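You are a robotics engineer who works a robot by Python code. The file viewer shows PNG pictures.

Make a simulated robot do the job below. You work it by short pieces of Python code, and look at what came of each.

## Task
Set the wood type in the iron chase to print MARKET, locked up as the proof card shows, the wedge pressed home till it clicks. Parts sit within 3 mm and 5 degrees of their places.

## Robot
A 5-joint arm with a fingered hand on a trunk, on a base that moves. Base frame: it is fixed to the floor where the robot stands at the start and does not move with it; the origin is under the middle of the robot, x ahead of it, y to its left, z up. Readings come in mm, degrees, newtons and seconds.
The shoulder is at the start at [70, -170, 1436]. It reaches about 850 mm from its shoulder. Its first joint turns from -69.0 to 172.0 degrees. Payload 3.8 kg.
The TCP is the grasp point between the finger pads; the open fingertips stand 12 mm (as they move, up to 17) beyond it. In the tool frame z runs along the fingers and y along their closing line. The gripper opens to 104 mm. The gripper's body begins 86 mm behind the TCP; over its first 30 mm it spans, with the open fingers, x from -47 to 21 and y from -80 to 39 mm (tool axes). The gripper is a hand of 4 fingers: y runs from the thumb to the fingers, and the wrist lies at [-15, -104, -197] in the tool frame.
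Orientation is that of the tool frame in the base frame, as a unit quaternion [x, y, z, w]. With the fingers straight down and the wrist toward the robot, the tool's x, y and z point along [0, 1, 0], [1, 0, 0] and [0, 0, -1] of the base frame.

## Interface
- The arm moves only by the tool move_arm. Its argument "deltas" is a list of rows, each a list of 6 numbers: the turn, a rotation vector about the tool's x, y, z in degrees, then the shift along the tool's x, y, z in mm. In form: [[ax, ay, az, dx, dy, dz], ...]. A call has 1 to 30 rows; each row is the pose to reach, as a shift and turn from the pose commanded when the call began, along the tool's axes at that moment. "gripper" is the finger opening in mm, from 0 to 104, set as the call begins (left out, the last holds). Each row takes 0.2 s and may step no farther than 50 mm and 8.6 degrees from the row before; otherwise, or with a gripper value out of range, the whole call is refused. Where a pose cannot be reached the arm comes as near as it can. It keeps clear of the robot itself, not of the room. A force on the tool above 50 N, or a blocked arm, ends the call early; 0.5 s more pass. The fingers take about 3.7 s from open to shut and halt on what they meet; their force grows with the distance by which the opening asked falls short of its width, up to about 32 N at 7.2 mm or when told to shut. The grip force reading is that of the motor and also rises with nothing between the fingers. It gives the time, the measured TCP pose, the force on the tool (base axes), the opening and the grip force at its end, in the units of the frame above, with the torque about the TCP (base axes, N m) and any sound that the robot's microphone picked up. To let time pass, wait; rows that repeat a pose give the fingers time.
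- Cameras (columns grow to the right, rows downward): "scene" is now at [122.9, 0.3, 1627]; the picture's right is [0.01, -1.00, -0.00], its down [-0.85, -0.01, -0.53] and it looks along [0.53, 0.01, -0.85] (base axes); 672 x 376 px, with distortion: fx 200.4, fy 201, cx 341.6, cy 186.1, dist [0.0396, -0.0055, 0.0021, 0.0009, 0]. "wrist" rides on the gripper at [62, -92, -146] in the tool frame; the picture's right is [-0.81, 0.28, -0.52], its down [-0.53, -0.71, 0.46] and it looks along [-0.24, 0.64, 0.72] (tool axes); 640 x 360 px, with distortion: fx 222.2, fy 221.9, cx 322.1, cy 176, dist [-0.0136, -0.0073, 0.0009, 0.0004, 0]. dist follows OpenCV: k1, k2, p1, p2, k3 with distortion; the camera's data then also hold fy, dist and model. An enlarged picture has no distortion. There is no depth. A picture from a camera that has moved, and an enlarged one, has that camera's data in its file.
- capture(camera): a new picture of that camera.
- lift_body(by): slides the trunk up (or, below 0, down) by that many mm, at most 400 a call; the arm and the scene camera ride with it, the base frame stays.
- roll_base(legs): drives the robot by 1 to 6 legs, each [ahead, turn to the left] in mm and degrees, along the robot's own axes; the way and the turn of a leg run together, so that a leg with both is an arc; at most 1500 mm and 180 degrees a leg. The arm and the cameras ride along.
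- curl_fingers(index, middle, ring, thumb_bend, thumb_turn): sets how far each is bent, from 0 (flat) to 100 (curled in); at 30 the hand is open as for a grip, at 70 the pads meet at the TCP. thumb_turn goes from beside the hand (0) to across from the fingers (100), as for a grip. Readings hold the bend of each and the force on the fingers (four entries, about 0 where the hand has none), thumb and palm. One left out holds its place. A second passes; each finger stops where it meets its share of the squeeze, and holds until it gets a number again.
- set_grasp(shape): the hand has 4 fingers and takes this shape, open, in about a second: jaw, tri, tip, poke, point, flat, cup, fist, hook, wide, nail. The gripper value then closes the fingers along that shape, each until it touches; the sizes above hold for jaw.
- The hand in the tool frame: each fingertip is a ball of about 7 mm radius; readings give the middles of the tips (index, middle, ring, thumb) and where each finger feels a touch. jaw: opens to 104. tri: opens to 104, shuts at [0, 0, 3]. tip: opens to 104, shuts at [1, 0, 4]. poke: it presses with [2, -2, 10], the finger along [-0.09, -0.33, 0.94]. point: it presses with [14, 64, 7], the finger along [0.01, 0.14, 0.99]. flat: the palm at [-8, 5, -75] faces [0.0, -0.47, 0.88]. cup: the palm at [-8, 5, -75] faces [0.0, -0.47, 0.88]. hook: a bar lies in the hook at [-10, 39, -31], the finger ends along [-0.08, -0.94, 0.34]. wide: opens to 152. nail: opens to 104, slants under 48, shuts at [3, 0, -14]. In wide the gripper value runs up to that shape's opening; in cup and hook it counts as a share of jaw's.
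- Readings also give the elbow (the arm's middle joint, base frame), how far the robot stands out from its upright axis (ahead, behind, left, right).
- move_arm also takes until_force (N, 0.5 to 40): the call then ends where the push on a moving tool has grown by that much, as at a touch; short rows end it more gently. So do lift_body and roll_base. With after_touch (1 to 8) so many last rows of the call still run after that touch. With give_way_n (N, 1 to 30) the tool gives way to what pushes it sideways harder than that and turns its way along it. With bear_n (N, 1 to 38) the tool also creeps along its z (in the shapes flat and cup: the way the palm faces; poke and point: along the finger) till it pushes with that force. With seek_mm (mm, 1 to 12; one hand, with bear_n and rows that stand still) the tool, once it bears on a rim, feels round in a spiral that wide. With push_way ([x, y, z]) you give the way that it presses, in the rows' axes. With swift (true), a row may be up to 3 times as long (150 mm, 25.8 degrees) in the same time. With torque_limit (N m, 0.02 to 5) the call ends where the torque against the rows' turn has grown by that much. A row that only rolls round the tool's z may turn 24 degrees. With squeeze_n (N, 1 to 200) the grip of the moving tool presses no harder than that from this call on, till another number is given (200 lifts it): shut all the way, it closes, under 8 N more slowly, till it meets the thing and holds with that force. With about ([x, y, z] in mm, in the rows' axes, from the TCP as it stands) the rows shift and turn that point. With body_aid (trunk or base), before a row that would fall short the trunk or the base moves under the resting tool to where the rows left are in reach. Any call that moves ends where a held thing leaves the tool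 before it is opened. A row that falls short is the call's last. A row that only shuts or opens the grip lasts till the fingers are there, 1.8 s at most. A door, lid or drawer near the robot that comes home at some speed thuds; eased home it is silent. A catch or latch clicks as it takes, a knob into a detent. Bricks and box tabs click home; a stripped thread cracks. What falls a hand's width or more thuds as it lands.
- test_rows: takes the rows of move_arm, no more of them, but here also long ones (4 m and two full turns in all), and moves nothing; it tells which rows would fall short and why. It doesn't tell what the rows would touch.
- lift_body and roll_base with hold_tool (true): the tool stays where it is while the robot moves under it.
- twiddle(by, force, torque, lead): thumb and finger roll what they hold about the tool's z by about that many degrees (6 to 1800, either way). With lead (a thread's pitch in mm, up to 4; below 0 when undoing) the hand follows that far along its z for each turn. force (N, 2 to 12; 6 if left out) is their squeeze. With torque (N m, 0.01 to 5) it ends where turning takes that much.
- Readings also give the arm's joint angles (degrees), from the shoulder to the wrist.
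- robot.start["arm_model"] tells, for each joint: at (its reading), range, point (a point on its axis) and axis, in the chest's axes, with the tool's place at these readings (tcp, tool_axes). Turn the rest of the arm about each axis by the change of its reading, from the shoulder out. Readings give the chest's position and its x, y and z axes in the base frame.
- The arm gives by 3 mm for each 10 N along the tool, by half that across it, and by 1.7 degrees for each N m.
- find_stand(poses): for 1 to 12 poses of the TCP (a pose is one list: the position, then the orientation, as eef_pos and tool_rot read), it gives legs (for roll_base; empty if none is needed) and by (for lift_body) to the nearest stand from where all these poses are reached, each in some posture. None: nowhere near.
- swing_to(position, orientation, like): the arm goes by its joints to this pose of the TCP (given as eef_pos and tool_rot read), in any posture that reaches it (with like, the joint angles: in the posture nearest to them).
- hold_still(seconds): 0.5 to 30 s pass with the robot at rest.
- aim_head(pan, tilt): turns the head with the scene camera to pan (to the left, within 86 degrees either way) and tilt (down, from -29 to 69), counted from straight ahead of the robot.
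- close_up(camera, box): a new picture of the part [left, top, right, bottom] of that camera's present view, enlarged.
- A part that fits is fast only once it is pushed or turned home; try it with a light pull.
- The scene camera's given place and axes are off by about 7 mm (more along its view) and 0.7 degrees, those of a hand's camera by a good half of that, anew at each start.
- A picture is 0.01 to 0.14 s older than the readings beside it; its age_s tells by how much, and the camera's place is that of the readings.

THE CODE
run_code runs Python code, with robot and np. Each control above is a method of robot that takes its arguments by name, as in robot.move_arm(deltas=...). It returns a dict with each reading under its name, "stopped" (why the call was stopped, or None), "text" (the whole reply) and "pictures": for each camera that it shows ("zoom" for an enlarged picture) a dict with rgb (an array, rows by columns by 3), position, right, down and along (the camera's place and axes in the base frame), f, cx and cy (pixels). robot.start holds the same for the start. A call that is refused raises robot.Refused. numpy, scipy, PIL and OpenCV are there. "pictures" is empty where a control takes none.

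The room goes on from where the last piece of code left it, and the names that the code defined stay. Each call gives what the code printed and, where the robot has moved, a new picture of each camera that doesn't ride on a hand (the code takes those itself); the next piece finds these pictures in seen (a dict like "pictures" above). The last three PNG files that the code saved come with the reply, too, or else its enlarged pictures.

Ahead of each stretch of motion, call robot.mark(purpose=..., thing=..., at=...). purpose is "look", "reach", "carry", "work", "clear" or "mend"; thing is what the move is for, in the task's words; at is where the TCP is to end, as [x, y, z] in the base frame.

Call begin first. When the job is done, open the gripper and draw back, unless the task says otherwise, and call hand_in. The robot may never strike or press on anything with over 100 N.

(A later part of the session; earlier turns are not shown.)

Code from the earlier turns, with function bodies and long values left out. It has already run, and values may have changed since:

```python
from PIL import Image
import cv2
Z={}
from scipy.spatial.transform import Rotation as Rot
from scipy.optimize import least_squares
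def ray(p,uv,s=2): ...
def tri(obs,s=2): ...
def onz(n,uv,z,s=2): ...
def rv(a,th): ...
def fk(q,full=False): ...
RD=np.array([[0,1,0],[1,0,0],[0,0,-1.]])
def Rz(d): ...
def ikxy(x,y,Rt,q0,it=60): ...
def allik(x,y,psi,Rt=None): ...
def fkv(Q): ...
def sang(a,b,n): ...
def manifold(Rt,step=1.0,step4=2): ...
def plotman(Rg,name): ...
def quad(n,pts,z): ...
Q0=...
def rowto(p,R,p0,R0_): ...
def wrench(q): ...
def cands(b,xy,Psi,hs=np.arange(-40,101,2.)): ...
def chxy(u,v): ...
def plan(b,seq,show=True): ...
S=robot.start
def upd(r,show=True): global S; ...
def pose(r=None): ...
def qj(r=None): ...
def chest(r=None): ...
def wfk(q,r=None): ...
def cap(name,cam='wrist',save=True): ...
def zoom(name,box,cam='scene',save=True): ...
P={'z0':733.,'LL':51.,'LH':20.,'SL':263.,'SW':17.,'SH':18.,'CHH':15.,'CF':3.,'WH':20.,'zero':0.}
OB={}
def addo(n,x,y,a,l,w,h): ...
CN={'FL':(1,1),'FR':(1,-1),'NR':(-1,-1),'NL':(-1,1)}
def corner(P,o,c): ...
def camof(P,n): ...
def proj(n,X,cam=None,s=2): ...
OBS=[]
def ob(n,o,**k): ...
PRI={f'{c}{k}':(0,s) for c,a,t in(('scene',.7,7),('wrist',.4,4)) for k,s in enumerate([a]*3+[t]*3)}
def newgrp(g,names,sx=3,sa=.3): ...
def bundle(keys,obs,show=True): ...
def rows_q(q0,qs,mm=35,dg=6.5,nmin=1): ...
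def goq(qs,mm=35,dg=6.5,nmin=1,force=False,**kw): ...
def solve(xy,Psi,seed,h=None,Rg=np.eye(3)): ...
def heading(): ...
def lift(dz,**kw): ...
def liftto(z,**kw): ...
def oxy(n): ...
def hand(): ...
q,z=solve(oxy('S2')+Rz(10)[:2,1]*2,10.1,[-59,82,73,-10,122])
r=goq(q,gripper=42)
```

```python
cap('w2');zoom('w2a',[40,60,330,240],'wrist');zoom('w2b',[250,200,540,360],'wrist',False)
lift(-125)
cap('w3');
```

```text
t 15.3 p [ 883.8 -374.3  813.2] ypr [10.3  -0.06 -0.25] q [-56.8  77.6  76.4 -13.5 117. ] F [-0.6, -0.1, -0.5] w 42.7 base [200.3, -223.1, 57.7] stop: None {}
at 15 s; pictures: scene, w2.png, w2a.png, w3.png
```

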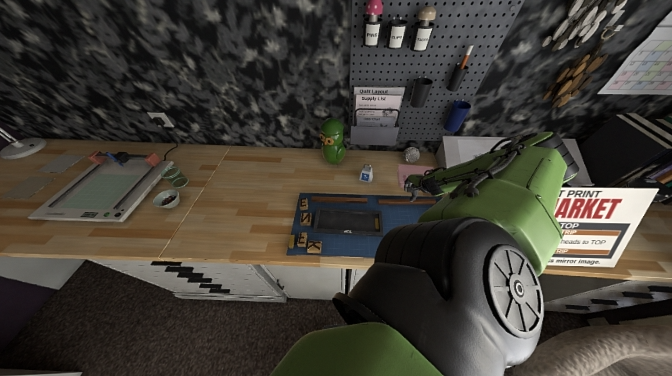

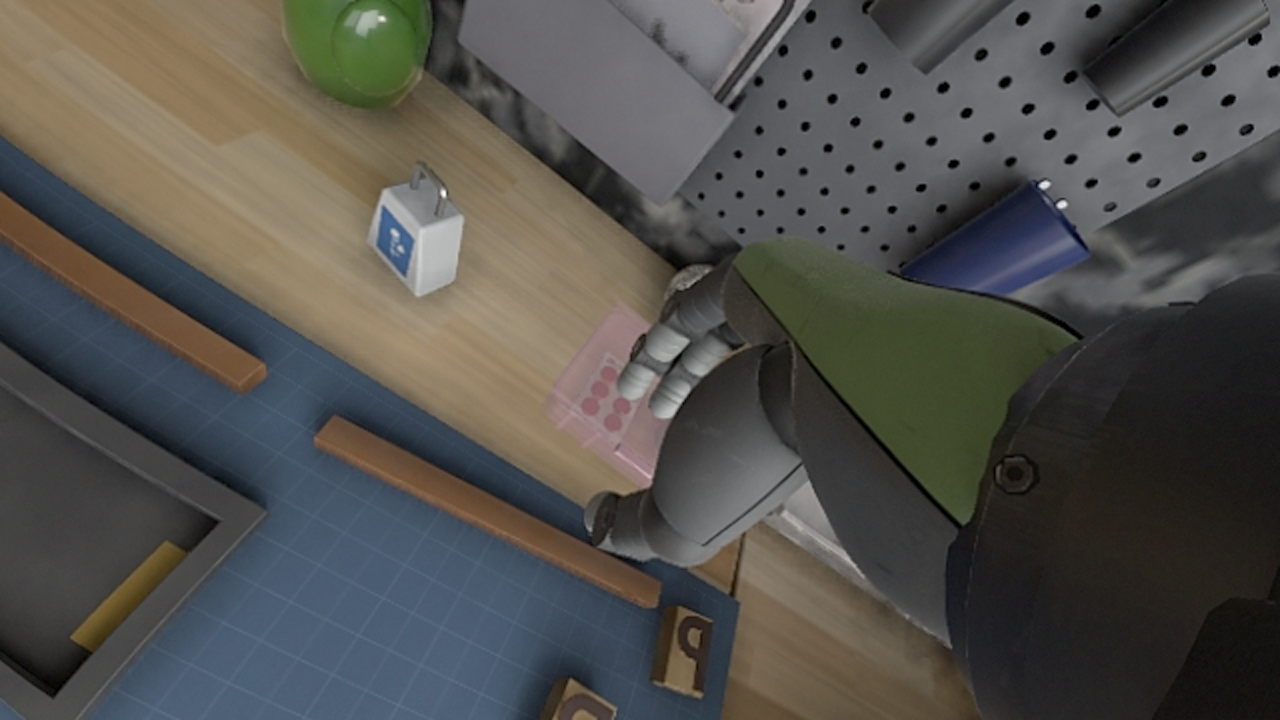

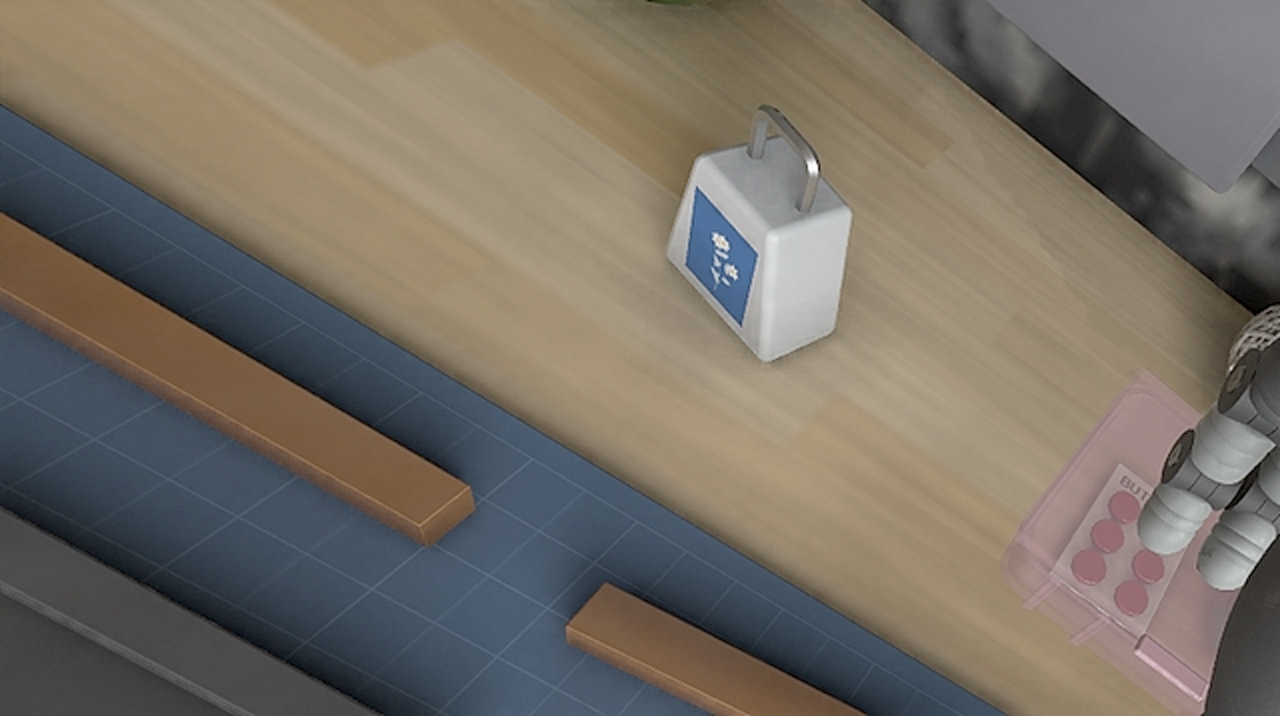

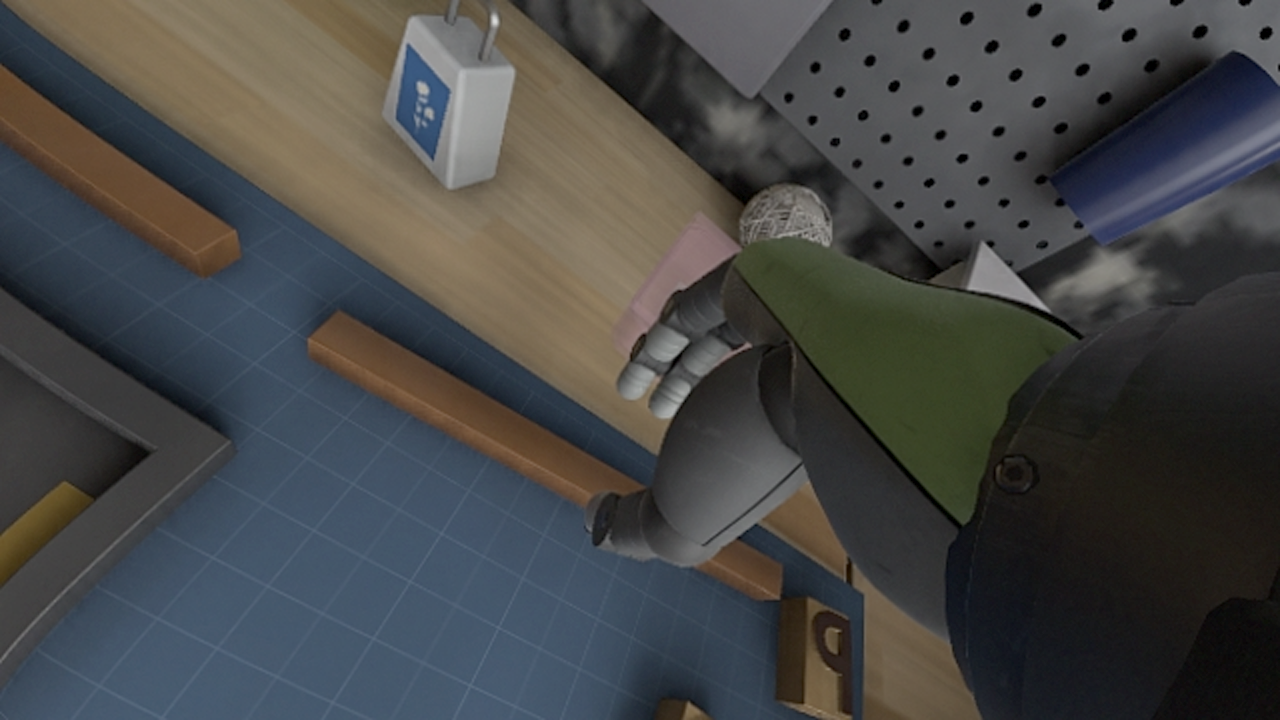

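```python
zoom('w3a',[10,100,270,260],'wrist');zoom('w3b',[280,220,480,360],'wrist');
def show(name,im=None):
    if im is None: im=(255*(cv2.resize(Z[name]['rgb'],None,fx=2,fy=2,interpolation=cv2.INTER_CUBIC)/255.)**0.65).astype(np.uint8)
    Image.fromarray(im).save(name+'.png')
show('w2b')
p,R=pose();print(proj('w3',p+np.array(S['fingertips'])@R.T))
for n in('w0','w1','w2','w3'):
    p,R=pose(Z[n]['S']);camof(P,n);print(R.T@(Z[n]['position']-p),Rot.from_matrix(R.T@Z[n]['Rm']).as_rotvec(degrees=True))
```

```text
[[630.05 380.85]
 [663.24 399.65]
 [777.68 443.24]
 [605.78 508.4 ]]
[  61.    -92.2  -144.54] [-33.45  48.13 142.57]
[  61.22  -91.67 -145.47] [-33.19  48.26 142.52]
[  60.53  -91.67 -146.85] [-33.36  48.42 142.55]
[  60.86  -92.14 -146.16] [-33.36  48.21 142.45]
at 15 s; pictures: w3a.png, w3b.png, w2b.png
```

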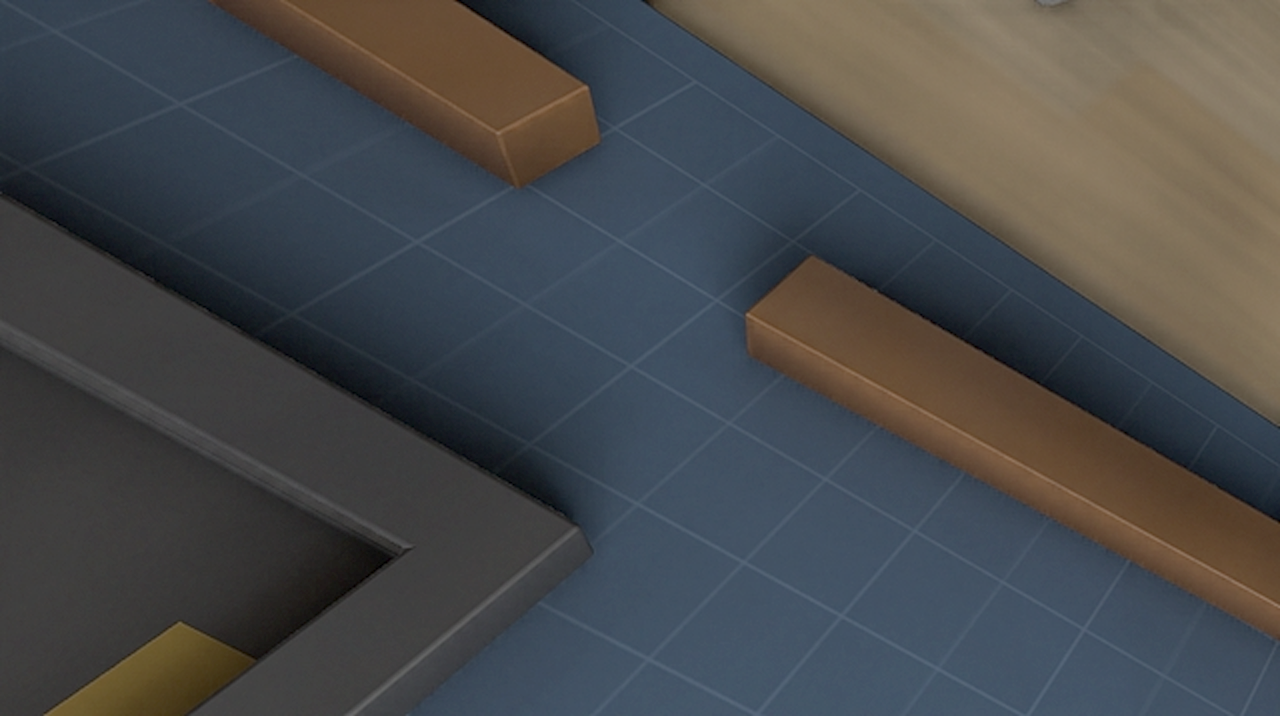

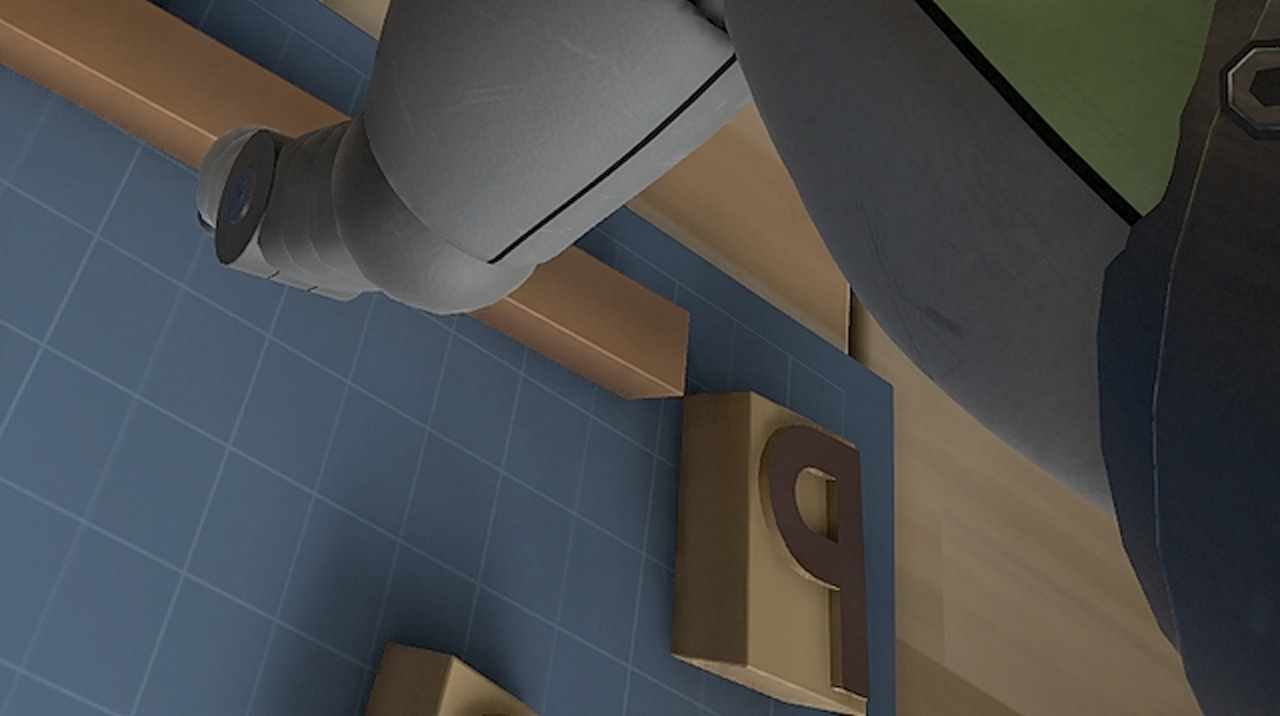

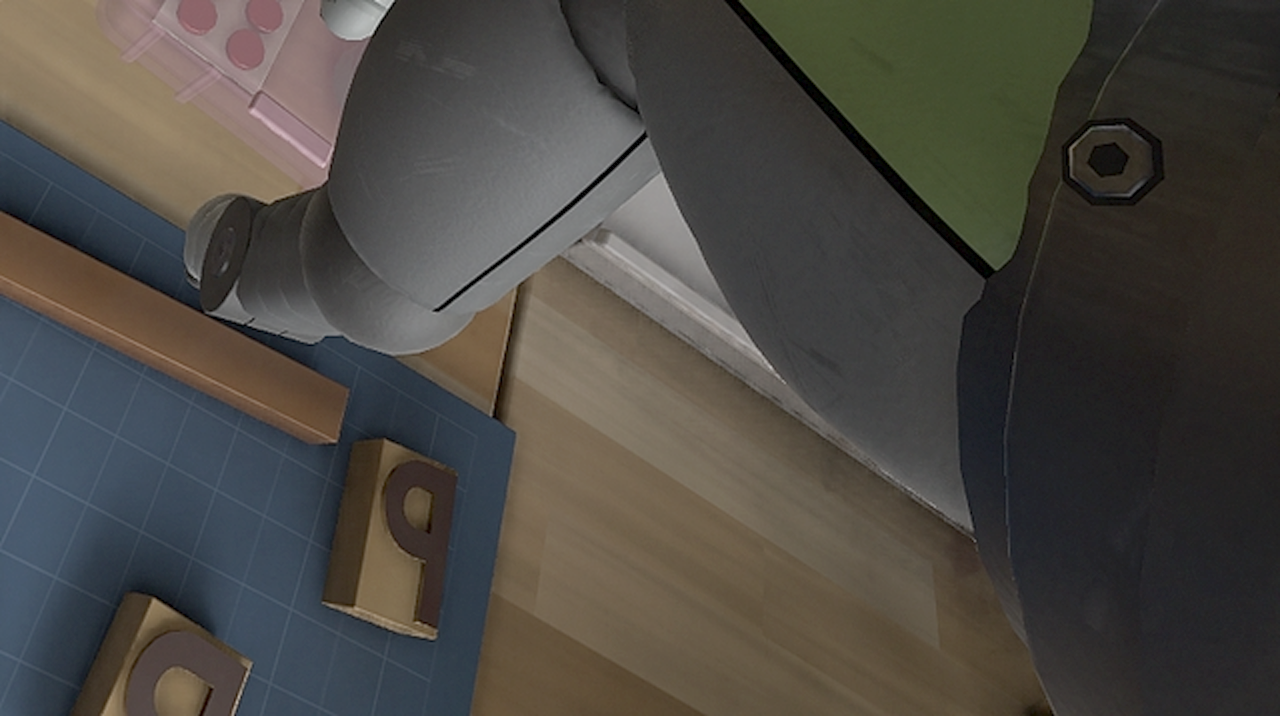

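```python
for n in('w2','w2a','w3','w3a'): print(n,Z[n]['position'],Z[n]['along']*100,Z[n]['S']['chest position'])
ob('w3a','S1',NR=(500,133),FR=(587,86),NRb=(516,188),FRb=(599,142));ob('w3a','S2',FL=(812,256),NL=(746,314),NLb=(747,354));ob('w3a','out',FR=(579,526),FRb=(593,552));ob('w3a','in',FR=(414,547));ob('w3a','yel',FL=(180,622))
ob('w3b','S2',FR=(689,313),NR=(685,396),NRb=(627,399));ob('w3b','mat',FR=(893,385));ob('w3b','P',FL=(751,391),NL=(747,667),NLb=(672,655))
ob('w2b','S2',FR=(349,390),NR=(338,443),NRb=(309,444));ob('w2b','mat',FR=(516,432));ob('w2b','P',FL=(385,438),NL=(356,608),NLb=(322,603),NR=(436,639));ob('w2b','R',FL=(155,597),FR=(253,661))
ob('w2a','S1',NR=(419,526),FR=(471,487),NRb=(425,546),FRb=(475,508));ob('w2a','S2',FL=(606,583),NL=(566,625),NLb=(567,641))
bundle([k for k in P if k!='zero'],OBS)
print({k:round(v,2) for k,v in P.items()})
```

```text
w2 [ 784.  -330.4 1084.3] [ 67.89 -12.68 -72.32] [198.1, -220.3, 1437.2]
w2a [ 784.  -330.4 1084.3] [ 67.89 -12.68 -72.32] [198.1, -220.3, 1437.2]
w3 [ 782.  -330.3  959. ] [ 67.89 -12.71 -72.32] [199.6, -220.6, 1313.0]
w3a [ 782.  -330.3  959. ] [ 67.89 -12.71 -72.32] [199.6, -220.6, 1313.0]
{'C': 1.05, 'L': 1.33, 'R': 1.3, 's1': 1.48, 'w1a': 0.69, 'w1b': 1.1, 'w1c': 0.69, 'w2a': 4.31, 'w2b': 3.36, 'w3a': 1.62, 'w3b': 1.51, 'wC': 1.49, 'wR': 1.54}
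{'z0': 755.23, 'LL': 49.79, 'LH': 19.86, 'SL': 257.78, 'SW': 17.3, 'SH': 17.22, 'CHH': 15.3, 'CF': 3.89, 'WH': 20.5, 'zero': 0.0, 'E.x': 796.38, 'E.y': 85.73, 'E.a': 19.02, 'E.w': 31.99, 'N.x': 721.47, 'N.y': 53.44, 'N.a': 10.18, 'N.w': 41.7, 'F.x': 629.71, 'F.y': 42.16, 'F.a': 7.18, 'F.w': 29.82, 'K.x': 607.51, 'K.y': -13.19, 'K.a': 6.9, 'K.l': 39.76, 'W.x': 614.91, 'W.y': 80.57, 'W.a': 9.3, 'W.l': 47.75, 'W.w': 15.84, 'S1.x': 845.28, 'S1.y': -70.1, 'S1.a': 7.02, 'S2.x': 885.66, 'S2.y': -376.03, 'S2.a': 10.16, 'in.x': 740.78, 'in.y': -127.73, 'in.a': 5.62, 'in.l': 88.97, 'in.w': 261.13, 'out.l': 114.87, 'out.w': 287.21, 'yel.x': 752.59, 'yel.y': -248.57, 'yel.a': 5.56, 'yel.l': 50.06, 'yel.w': 12.91, 'R.x': 808.41, 'R.y': -486.09, 'R.a': 1.87, 'R.w': 37.59, 'A.x': 771.72, 'A.y': -558.2, 'A.a': -41.16, 'A.w': 43.47, 'M.x': 692.72, 'M.y': -536.49, 'M.a': -2.23, 'M.w': 49.47, 'T.x': 674.08, 'T.y': -472.04, 'T.a': -11.12, 'T.l': 35.46, 'P.x': 889.67, 'P.y': -542.2, 'P.a': 11.83, 'P.w': 33.85, 'mat.x': 759.28, 'mat.y': -249.38, 'mat.a': 7.16, 'mat.l': 299.8, 'mat.w': 719.15, 'scene0': -0.14, 'scene1': 0.36, 'scene2': 0.47, 'scene3': 4.59, 'scene4': -1.19, 'scene5': -4.19, 'wrist0': -0.1, 'wrist1': -0.1, 'wrist2': -0.13, 'wrist3': 8.25, 'wrist4': -6.06, 'wrist5': -1.53, 'g0.x': -1.74, 'g0.y': -0.8, 'g0.a': 0.12}
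at 15 s; pictures: none, as the robot has not moved
```

```python
def stopkey(n): return f"{Z[n]['cam'][0]}@{Z[n]['S']['time']}"
def ensure(n):
    g=stopkey(n)
    if g+'.0' not in P:
        for k,s in enumerate([.06]*3+[.9]*3): P[f'{g}.{k}']=0.;PRI[f'{g}.{k}']=(0,s)
    return g
def camof(P,n):
    p=Z[n];c=p['cam']
    if 'Rm' not in p: p['Rm']=Rot.from_matrix(np.array([p['right'],p['down'],p['along']]).T).as_matrix()
    R=p['Rm'];o=np.array(p['position'])+R@[P[c+'3'],P[c+'4'],P[c+'5']];R=R@Rot.from_rotvec([P[c+'0'],P[c+'1'],P[c+'2']],degrees=True).as_matrix()
    g=stopkey(n)
    if g+'.0' in P:
        o=o+[P[g+'.3'],P[g+'.4'],P[g+'.5']];R=Rot.from_rotvec([P[g+'.0'],P[g+'.1'],P[g+'.2']],degrees=True).as_matrix()@R
    return o,R
def mount():
    d={}
    for n,p in Z.items():
        if p['cam']=='wrist':
            e,R=pose(p['S']);camof(P,n);d[p['S']['time']]=(R.T@(p['position']-e),R.T@p['Rm'])
    return np.mean([v[0] for v in d.values()],0),Rot.from_matrix([v[1] for v in d.values()]).mean().as_matrix()
MO=mount();print(MO[0])
def camtool(P):
    o,R=MO;return o+R@[P['wrist3'],P['wrist4'],P['wrist5']],R@Rot.from_rotvec([P['wrist0'],P['wrist1'],P['wrist2']],degrees=True).as_matrix()
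zoom('tips',[285,165,365,215],'wrist')
print(proj('tips',np.array(S['fingertips']),MO),proj('tips',np.array(S['fingertips']),camtool(P)),Z['tips']['f'])
for o in OBS: ensure(o[0])
for k in list(P):
    if k.startswith('g0'): del P[k]
s=bundle([k for k in P if k!='zero'],OBS)
sd=dict(zip([k for k in P if k!='zero'],np.sqrt(np.diag(np.linalg.pinv(s.jac.T@s.jac)))))
print({k:(round(v,2),round(float(sd.get(k,0)),2)) for k,v in P.items() if '@' not in k})
print({k:round(v,2) for k,v in P.items() if '@' in k})
```

```text
[  60.9   -91.92 -145.76]
[[ 562.91  325.01]
 [ 799.5   458.9 ]
 [1646.92  753.55]
 [ 408.43 1231.58]] [[ 436.92  414.26]
 [ 673.75  545.96]
 [1455.91  878.67]
 [ 253.5  1331.76]] 1591.8
{'C': 0.95, 'L': 1.31, 'R': 1.25, 's1': 1.45, 'w1a': 0.58, 'w1b': 0.93, 'w1c': 0.75, 'w2a': 0.99, 'w2b': 0.81, 'w3a': 0.8, 'w3b': 0.57, 'wC': 1.14, 'wR': 1.14}
{'z0': (749.94, 4.13), 'LL': (49.67, 0.15), 'LH': (19.75, 0.13), 'SL': (257.19, 0.69), 'SW': (17.25, 0.12), 'SH': (17.19, 0.17), 'CHH': (14.92, 0.2), 'CF': (3.41, 0.24), 'WH': (20.28, 0.27), 'zero': (0.0, 0.0), 'E.x': (795.3, 1.66), 'E.y': (83.7, 1.53), 'E.a': (19.08, 0.27), 'E.w': (31.87, 0.25), 'N.x': (720.58, 1.54), 'N.y': (51.31, 1.46), 'N.a': (10.31, 0.25), 'N.w': (41.71, 0.35), 'F.x': (629.14, 1.44), 'F.y': (39.79, 1.39), 'F.a': (7.34, 0.26), 'F.w': (29.85, 0.29), 'K.x': (607.17, 1.38), 'K.y': (-15.6, 1.37), 'K.a': (7.09, 0.18), 'K.l': (39.56, 0.15), 'W.x': (614.24, 1.46), 'W.y': (78.29, 1.41), 'W.a': (9.37, 0.31), 'W.l': (47.62, 0.2), 'W.w': (15.83, 0.27), 'S1.x': (844.2, 1.65), 'S1.y': (-71.9, 1.57), 'S1.a': (7.06, 0.14), 'S2.x': (884.55, 1.76), 'S2.y': (-377.1, 1.9), 'S2.a': (10.15, 0.14), 'in.x': (740.14, 1.47), 'in.y': (-129.37, 1.49), 'in.a': (5.71, 0.14), 'in.l': (88.8, 0.28), 'in.w': (260.56, 0.72), 'out.l':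 (114.65, 0.33), 'out.w': (286.57, 0.79), 'yel.x': (752.15, 1.5), 'yel.y': (-249.99, 1.61), 'yel.a': (5.58, 0.23), 'yel.l': (50.04, 0.2), 'yel.w': (12.92, 0.18), 'R.x': (807.28, 1.74), 'R.y': (-487.03, 2.0), 'R.a': (2.14, 0.3), 'R.w': (37.42, 0.28), 'A.x': (771.19, 1.8), 'A.y': (-559.22, 2.1), 'A.a': (-41.14, 0.36), 'A.w': (43.42, 0.35), 'M.x': (692.01, 1.69), 'M.y': (-537.47, 2.0), 'M.a': (-2.23, 0.3), 'M.w': (49.41, 0.32), 'T.x': (673.25, 1.6), 'T.y': (-473.08, 1.87), 'T.a': (-11.09, 0.37), 'T.l': (35.72, 0.42), 'P.x': (888.13, 1.91), 'P.y': (-542.47, 2.19), 'P.a': (11.73, 0.34), 'P.w': (33.45, 0.45), 'mat.x': (758.48, 1.53), 'mat.y': (-250.94, 1.64), 'mat.a': (7.18, 0.14), 'mat.l': (299.14, 0.84), 'mat.w': (717.76, 1.91), 'scene0': (-0.15, 0.09), 'scene1': (0.32, 0.11), 'scene2': (0.39, 0.12), 'scene3': (6.7, 1.98), 'scene4': (3.39, 2.76), 'scene5': (1.31, 3.44), 'wrist0': (0.12, 0.09), 'wrist1': (0.12, 0.09), 'wrist2': (-0.15, 0.11), 'wrist3': (3.69, 2.44), 'wrist4': (-0.35, 2.32), 'wrist5': (1.74, 3.01)}
{'s@0.0.0': -0.0, 's@0.0.1': -0.01, 's@0.0.2': 0.04, 's@0.0.3': -0.2, 's@0.0.4': -0.41, 's@0.0.5': -0.04, 'w@0.0.0': -0.05, 'w@0.0.1': 0.01, 'w@0.0.2': 0.04, 'w@0.0.3': -0.21, 'w@0.0.4': 0.18, 'w@0.0.5': -0.17, 's@10.1.0': 0.0, 's@10.1.1': 0.01, 's@10.1.2': -0.04, 's@10.1.3': 0.12, 's@10.1.4': 0.33, 's@10.1.5': 0.02, 'w@10.1.0': 0.02, 'w@10.1.1': 0.1, 'w@10.1.2': 0.05, 'w@10.1.3': 0.1, 'w@10.1.4': 0.14, 'w@10.1.5': 0.06, 'w@15.3.0': 0.0, 'w@15.3.1': -0.04, 'w@15.3.2': -0.1, 'w@15.3.3': 1.44, 'w@15.3.4': 0.08, 'w@15.3.5': 0.79, 'w@13.3.0': -0.02, 'w@13.3.1': 0.01, 'w@13.3.2': -0.02, 'w@13.3.3': -0.74, 'w@13.3.4': -0.37, 'w@13.3.5': -0.54}
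at 15 s; pictures: tips.png
```

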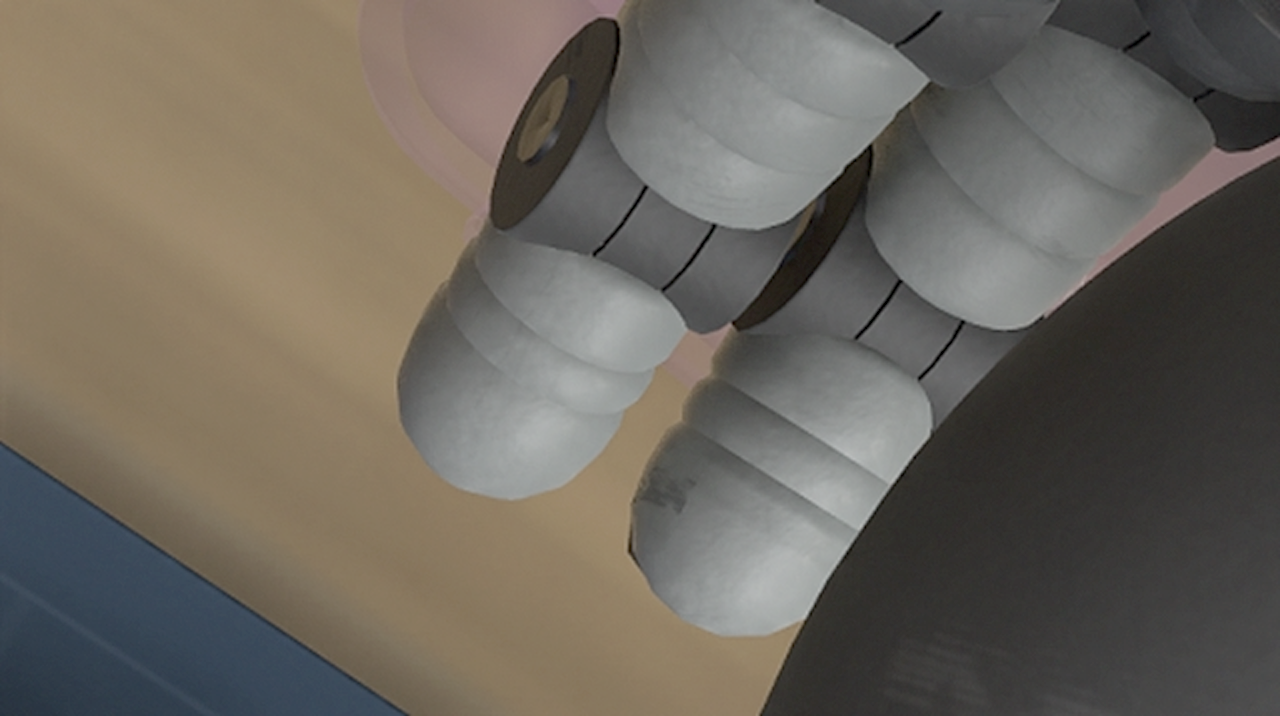

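```python
TIPOBS=[('tips',np.array(S['fingertips'])[:2],np.array([[512,385],[746,521.]]),8)]
def bundle(keys,obs,show=True):
    names=sorted({o[0] for o in obs});by={n:[o for o in obs if o[0]==n] for n in names}
    def res(x,parts=False):
        Pp=dict(P);Pp.update(zip(keys,x));out=[]
        for n in names: out.append((proj(n,np.array([corner(Pp,o[1],o[2]) for o in by[n]]),camof(Pp,n))-np.array([o[3] for o in by[n]])).ravel())
        if parts: return out
        for n,X,uv,sg in TIPOBS: out.append((proj(n,X,camtool(Pp))-uv).ravel()/sg)
        return np.r_[np.concatenate(out),[(Pp[k]-PRI[k][0])/PRI[k][1] for k in keys if k in PRI]]
    s=least_squares(res,[P[k] for k in keys],loss='soft_l1',f_scale=2,x_scale='jac');P.update(zip(keys,map(float,s.x)))
    if show:
        print({n:round(float(np.sqrt((r**2).mean())),2) for n,r in zip(names,res(s.x,True))})
        sd=dict(zip(keys,np.sqrt(np.diag(np.linalg.pinv(s.jac.T@s.jac)))));print({k:(round(P[k],2),round(float(sd[k]),1)) for k in keys if '@' not in k})
    return s
PRI['mat.w']=(720,1.2)
s=bundle([k for k in P if k!='zero'],OBS)
def toolvis(n):
    o,R=camof(P,n);ot,Rt=camtool(P);Rw=R@Rt.T;return o-Rw@ot,Rw
def ypr(R): return Rot.from_matrix(R@RD.T).as_euler('ZYX',degrees=True)
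p,R=toolvis('w3a');print(p,ypr(R),R.T@(np.r_[oxy('S2'),P['z0']+P['SH']]-p))
```

```text
{'C': 0.94, 'L': 1.28, 'R': 1.21, 's1': 1.45, 'w1a': 0.58, 'w1b': 0.93, 'w1c': 0.78, 'w2a': 1.0, 'w2b': 0.84, 'w3a': 0.81, 'w3b': 0.59, 'wC': 1.14, 'wR': 1.13}
{'z0': (750.26, 1.7), 'LL': (49.73, 0.1), 'LH': (19.78, 0.1), 'SL': (257.44, 0.4), 'SW': (17.27, 0.1), 'SH': (17.23, 0.1), 'CHH': (14.94, 0.2), 'CF': (3.43, 0.2), 'WH': (20.26, 0.2), 'E.x': (795.58, 1.4), 'E.y': (86.55, 0.9), 'E.a': (19.2, 0.2), 'E.w': (31.88, 0.2), 'N.x': (720.84, 1.3), 'N.y': (54.03, 0.9), 'N.a': (10.42, 0.2), 'N.w': (41.78, 0.3), 'F.x': (629.34, 1.3), 'F.y': (42.29, 0.9), 'F.a': (7.42, 0.2), 'F.w': (29.89, 0.2), 'K.x': (607.44, 1.2), 'K.y': (-13.19, 0.8), 'K.a': (7.17, 0.2), 'K.l': (39.59, 0.1), 'W.x': (614.34, 1.3), 'W.y': (80.8, 0.9), 'W.a': (9.51, 0.3), 'W.l': (47.67, 0.2), 'W.w': (15.82, 0.2), 'S1.x': (844.8, 1.3), 'S1.y': (-69.14, 0.7), 'S1.a': (7.17, 0.1), 'S2.x': (885.76, 1.4), 'S2.y': (-374.56, 0.6), 'S2.a': (10.26, 0.1), 'in.x': (740.75, 1.2), 'in.y': (-126.85, 0.7), 'in.a': (5.8, 0.1), 'in.l': (88.88, 0.2), 'in.w': (260.83, 0.4), 'out.l': (114.77, 0.2), 'out.w': (286.88, 0.5), 'yel.x': (752.98, 1.2), 'yel.y': (-247.56, 0.6), 'yel.a': (5.67, 0.2), 'yel.l': (50.09, 0.2), 'yel.w': (12.91, 0.2), 'R.x': (808.6, 1.4), 'R.y': (-484.73, 0.7), 'R.a': (2.22, 0.3), 'R.w': (37.46, 0.2), 'A.x': (772.67, 1.5), 'A.y': (-557.06, 0.7), 'A.a': (-41.11, 0.3), 'A.w': (43.41, 0.3), 'M.x': (693.32, 1.4), 'M.y': (-535.38, 0.7), 'M.a': (-2.1, 0.3), 'M.w': (49.47, 0.3), 'T.x': (674.46, 1.3), 'T.y': (-470.98, 0.7), 'T.a': (-10.94, 0.3), 'T.l': (35.66, 0.4), 'P.x': (889.67, 1.5), 'P.y': (-540.15, 0.7), 'P.a': (11.73, 0.3), 'P.w': (33.55, 0.4), 'mat.x': (759.36, 1.3), 'mat.y': (-248.51, 0.7), 'mat.a': (7.29, 0.1), 'mat.l': (299.42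, 0.5), 'mat.w': (718.57, 1.1), 'scene0': (-0.13, 0.1), 'scene1': (0.26, 0.1), 'scene2': (0.3, 0.1), 'scene3': (5.11, 1.8), 'scene4': (2.92, 1.6), 'scene5': (0.43, 2.0), 'wrist0': (0.18, 0.1), 'wrist1': (0.07, 0.1), 'wrist2': (-0.22, 0.1), 'wrist3': (3.09, 0.4), 'wrist4': (-2.9, 0.5), 'wrist5': (1.95, 1.8)}
[ 884.67 -374.22  814.35] [10.27 -0.08 -0.3 ] [-0.27  0.95 46.87]
at 15 s; pictures: none, as the robot has not moved
```

```python
lift(-49,until_force=5)
def grip(w,n=1,**kw):
    r=upd(robot.move_arm(deltas=[[0]*6]*n,gripper=w,**kw));hand();return r
r=grip(0,squeeze_n=10);print(r['text'])
cap('w4');zoom('w4a',[230,160,410,290],'wrist');
```

```text
t 19.0 p [ 884.4 -375.1  764.7] ypr [10.39 -0.06 -0.25] q [-56.7  77.4  76.3 -13.5 116.7] F [-0.4, -0.3, 0.1] w 42.7 base [200.3, -223.1, 57.7] stop: None {}
t 21.1 p [ 884.5 -375.2  764.5] ypr [10.39 -0.22 -0.26] q [-56.6  77.3  76.3 -13.5 116.6] F [-0.1, 0.9, -0.5] w 17.5 base [200.3, -223.1, 57.7] stop: None {'mean force': [-0.11, -0.15, 0.03], 'touch': [[9.9, 9.1, 3.0], [-9.2, 8.8, 3.1], None, [0.6, -9.3, 2.5]], "joints allow a turn about the tool's z of": [0.0, 0.0]}
tips [[8.8, 13.4, 2.8], [-9.1, 14.2, 2.9], [-25.5, -7.1, -59.8], [-0.8, -14.8, 1.9]] bend [65.0, 66.0, 98.0, 63.0, 100.0] ff [3.8, 4.2, 0.0, 0.0, 8.0, 0.0] grip 10.3 M [0.01, -0.02, 0.01]
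time: 21.1
eef_pos: [884.5, -375.2, 764.5]
tool_rot: [0.64, 0.768, 0.0, 0.003]
ft_force: [-0.1, 0.9, -0.5]
mean force: [-0.11, -0.15, 0.03]
moment: [0.01, -0.02, 0.01]
width: 17.5
grip_force: 10.3
shape: tri
bend: [65.0, 66.0, 98.0, 63.0, 100.0]
finger forces: [3.8, 4.2, 0.0, 0.0, 8.0, 0.0]
fingertips: [[8.8, 13.4, 2.8], [-9.1, 14.2, 2.9], [-25.5, -7.1, -59.8], [-0.8, -14.8, 1.9]]
touch: [[9.9, 9.1, 3.0], [-9.2, 8.8, 3.1], -, [0.6, -9.3, 2.5]]
joint angles: [-56.6, 77.3, 0.0, 76.3, 0.0, -13.5, 116.6]
elbow: [634.1, -465.5, 1196.6]
joints allow a turn about the tool's z of: [0.0, 0.0]
trunk travel left (down, up): [-715.0, 225.0]
robot x, y, heading: [200.3, -223.1, 57.7]
stands out: [279.0, 272.0, 309.0, 717.0]
chest position: [199.3, -220.4, 1261.8]
chest axes: [[0.5341, 0.8454, 0.0], [-0.8454, 0.5341, 0.0004], [0.0004, -0.0002, 1.0]]
head pan, tilt: [-48.0, 49.9]
at 21 s; pictures: scene, w4.png, w4a.png
```

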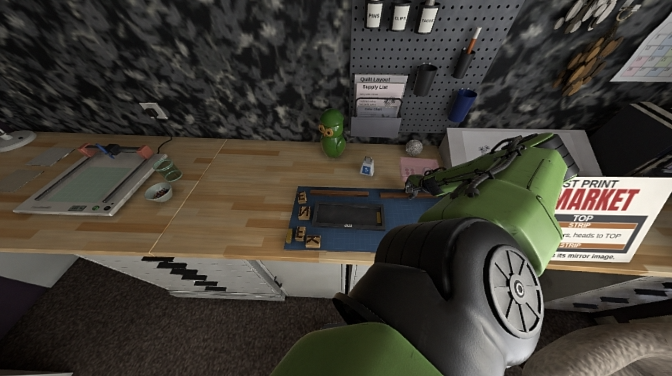

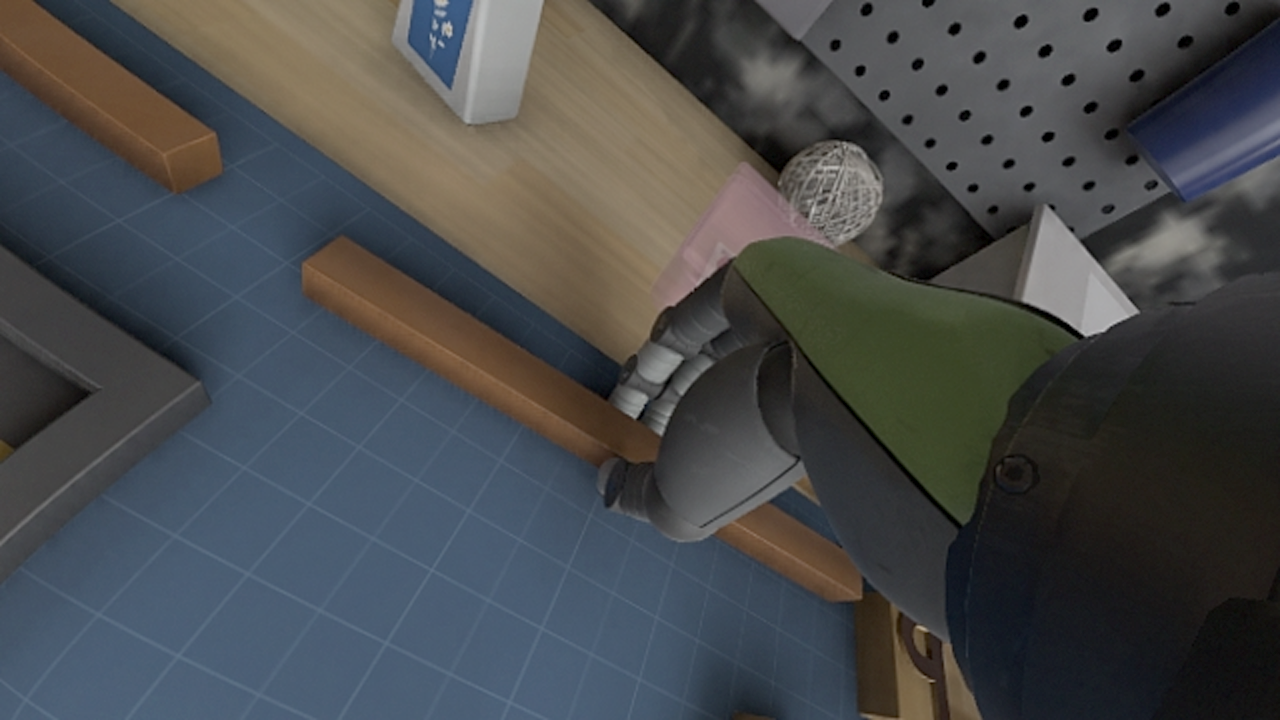

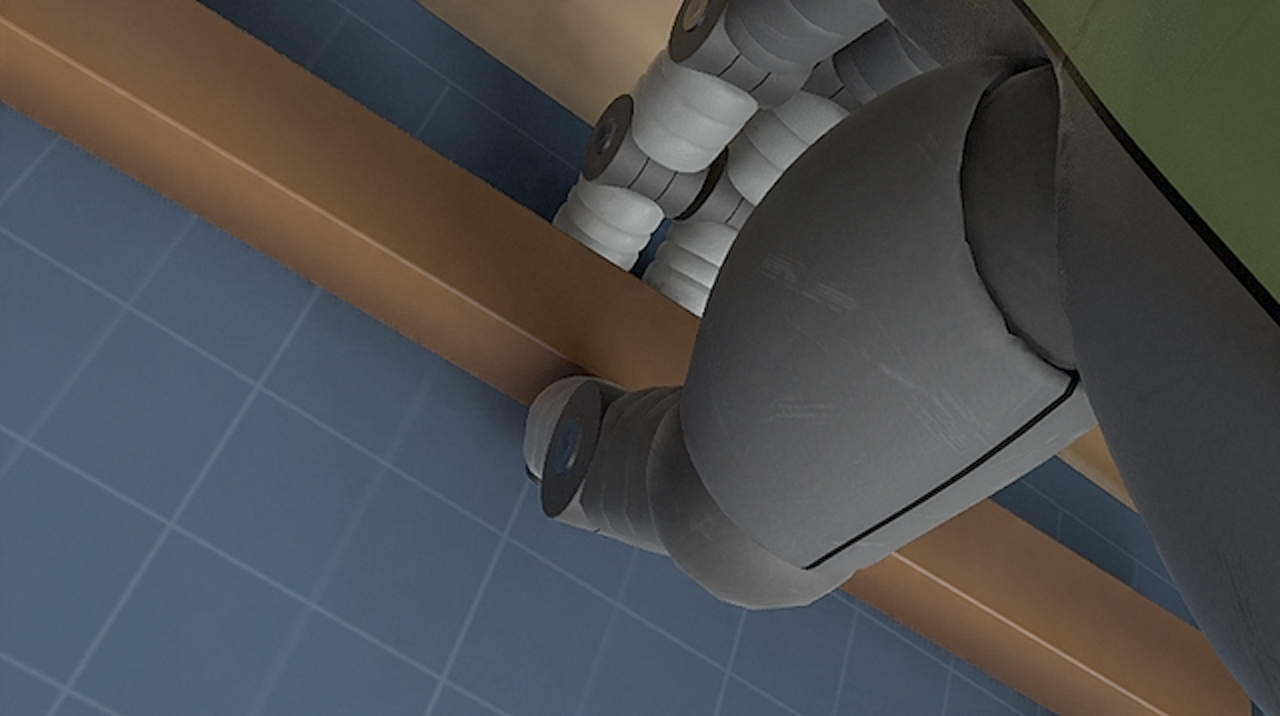

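```python
def chxy(u,v): return oxy('in')+Rz(P['in.a'])[:2,:2]@np.array([v,-u])
def pathinfo(qs,ext=(129,9,15)):
    path=[qj()]+list(qs);Q=np.vstack([np.linspace(a,b,7) for a,b in zip(path[:-1],path[1:])]);c,C=chest();p,R,pts,_=fkv(Q)
    K=np.array([[sx*ext[0],sy*ext[1],ext[2]] for sx in(-1,1) for sy in(-1,1)])
    for i in range(len(Q)): 
        pw=c+C@p[i];print(pw.round(),ypr(C@R[i]).round(),'low',round((pw+K@(C@R[i]).T)[:,2].min()),'elbow',(c+C@pts[i,2]).round())
for v in (33,-33):
    q,z=solve(chxy(0,v),P['in.a'],[-20,37,110,-70,70]);print(q,z);pathinfo([q]);w,sv=wrench(q);print(Rz(52)@w[:3],Rz(52)@w[3:])
```

```text
[-13.17  34.36  95.95 -63.04  65.93] -541.7426510013934
[ 884. -375.  763.] [10. -0. -0.] low 747 elbow [ 635. -467. 1196.]
[ 874. -358.  748.] [ 8. -4. -1.] low 731 elbow [ 613. -480. 1164.]
[ 861. -331.  733.] [ 6. -5. -1.] low 714 elbow [ 592. -482. 1128.]
[ 843. -293.  719.] [ 5. -6. -2.] low 700 elbow [ 572. -473. 1088.]
[ 823. -245.  711.] [ 4. -5. -1.] low 692 elbow [ 554. -454. 1049.]
[ 800. -187.  710.] [ 4. -3. -1.] low 693 elbow [ 537. -423. 1013.]
[ 774. -124.  720.] [ 6. -0.  0.] low 705 elbow [ 523. -384.  982.]
[ 0.19 -0.17  0.18] [0.35 0.84 0.25]
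[-22.33  38.41 119.67 -79.37  72.69] -470.5684765566932
[ 884. -375.  763.] [10. -0. -0.] low 747 elbow [ 635. -467. 1196.]
[ 858. -346.  747.] [ 9. -2. -1.] low 730 elbow [ 615. -480. 1168.]
[ 831. -309.  738.] [ 7. -4. -1.] low 720 elbow [ 594. -486. 1137.]
[ 802. -266.  737.] [ 6. -4. -1.] low 719 elbow [ 574. -483. 1104.]
[ 772. -220.  746.] [ 5. -3. -1.] low 728 elbow [ 554. -472. 1069.]
[ 741. -174.  764.] [ 5. -2. -1.] low 747 elbow [ 536. -453. 1036.]
[ 708. -130.  791.] [6. 0. 0.] low 776 elbow [ 519. -427. 1004.]
[ 0.24 -0.19  0.21] [0.29 0.85 0.21]
at 21 s; pictures: none, as the robot has not moved
```

```python
robot.mark(purpose='carry',thing='strip',at=[*map(float,chxy(0,-35)),774])
lift(70);hand()
q,z=solve(chxy(0,-32),P['in.a'],[-20,37,110,-70,70])
goq(q,mm=25,dg=5);hand()
liftto(790)
cap('w5');zoom('s5',[280,170,410,250]);
```

```text
t 22.5 p [ 884.3 -374.6  833.4] ypr [10.14  0.16  0.01] q [-56.8  77.5  76.4 -13.4 117.3] F [0.6, 0.6, -0.9] w 17.2 base [200.3, -223.2, 57.7] stop: None {'touch': [[7.6, 8.4, 2.6], [-8.4, 8.4, 2.4], None, [-0.1, -10.2, 1.8]]}
tips [[7.2, 12.6, 3.2], [-8.8, 13.2, 3.2], [-24.9, -5.8, -65.2], [-0.8, -14.8, 1.9]] bend [66.0, 66.0, 100.0, 63.0, 100.0] ff [3.6, 3.9, 0.1, 0.0, 7.6, 0.0] grip 9.7 M [0.01, -0.03, 0.0]
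t 25.7 p [ 710.1 -130.3  862.6] ypr [ 5.68 -0.08 -0.08] q [-22.2  38.5 119.8 -79.7  72.6] F [0.5, -0.2, -0.6] w 17.2 base [200.3, -223.1, 57.7] stop: None {'touch': [[8.1, 7.8, 2.4], [-8.6, 7.7, 3.5], None, [0.2, -10.0, 1.7]], "joints allow a turn about the tool's z of": [0.0, 0.0]}
tips [[7.2, 12.6, 3.2], [-8.8, 13.2, 3.2], [-24.9, -5.8, -65.2], [-0.8, -14.8, 1.9]] bend [66.0, 66.0, 100.0, 63.0, 100.0] ff [3.5, 4.0, 0.0, 0.0, 7.5, 0.0] grip 10.0 M [0.01, 0.0, 0.01]
t 27.1 p [ 710.1 -130.8  791.2] ypr [ 5.68  0.01 -0.16] q [-22.2  38.5 119.8 -79.7  72.7] F [-0.3, 1.2, -0.6] w 17.2 base [200.3, -223.1, 57.7] stop: None {'touch': [[7.6, 8.1, 2.8], [-9.3, 7.1, 3.1], None, [-0.2, -9.8, 1.5]]}
at 27 s; pictures: scene, w5.png, s5.png
```

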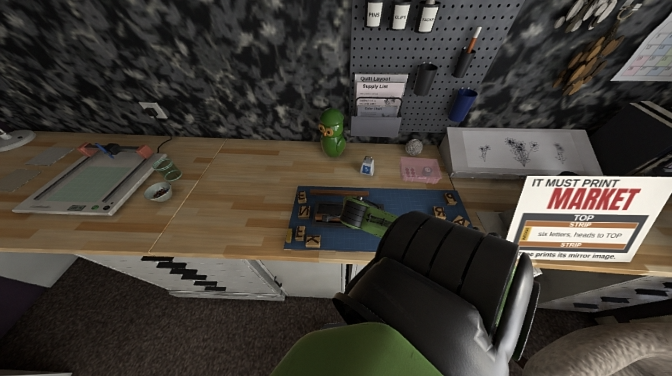

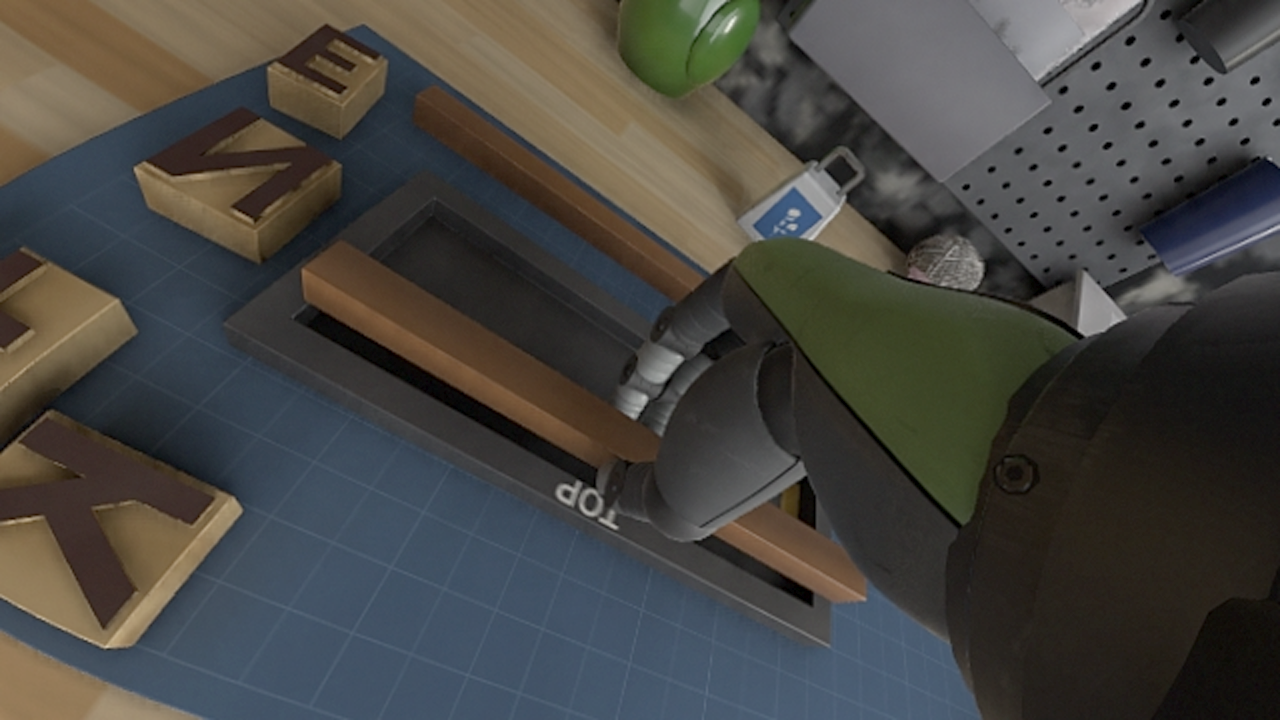

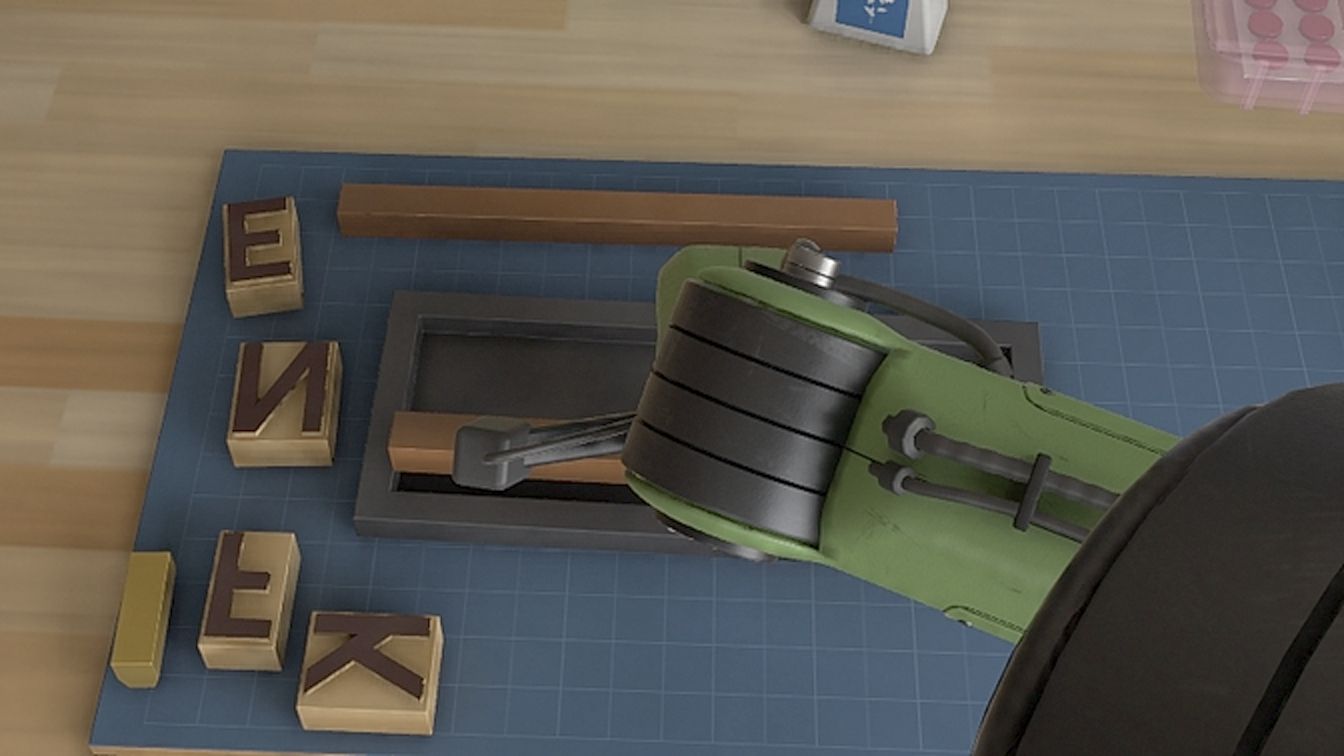

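```python
zoom('w5a',[95,75,275,185],'wrist');zoom('w5b',[340,255,460,330],'wrist');
```

```text
at 27 s; pictures: w5a.png, w5b.png
```

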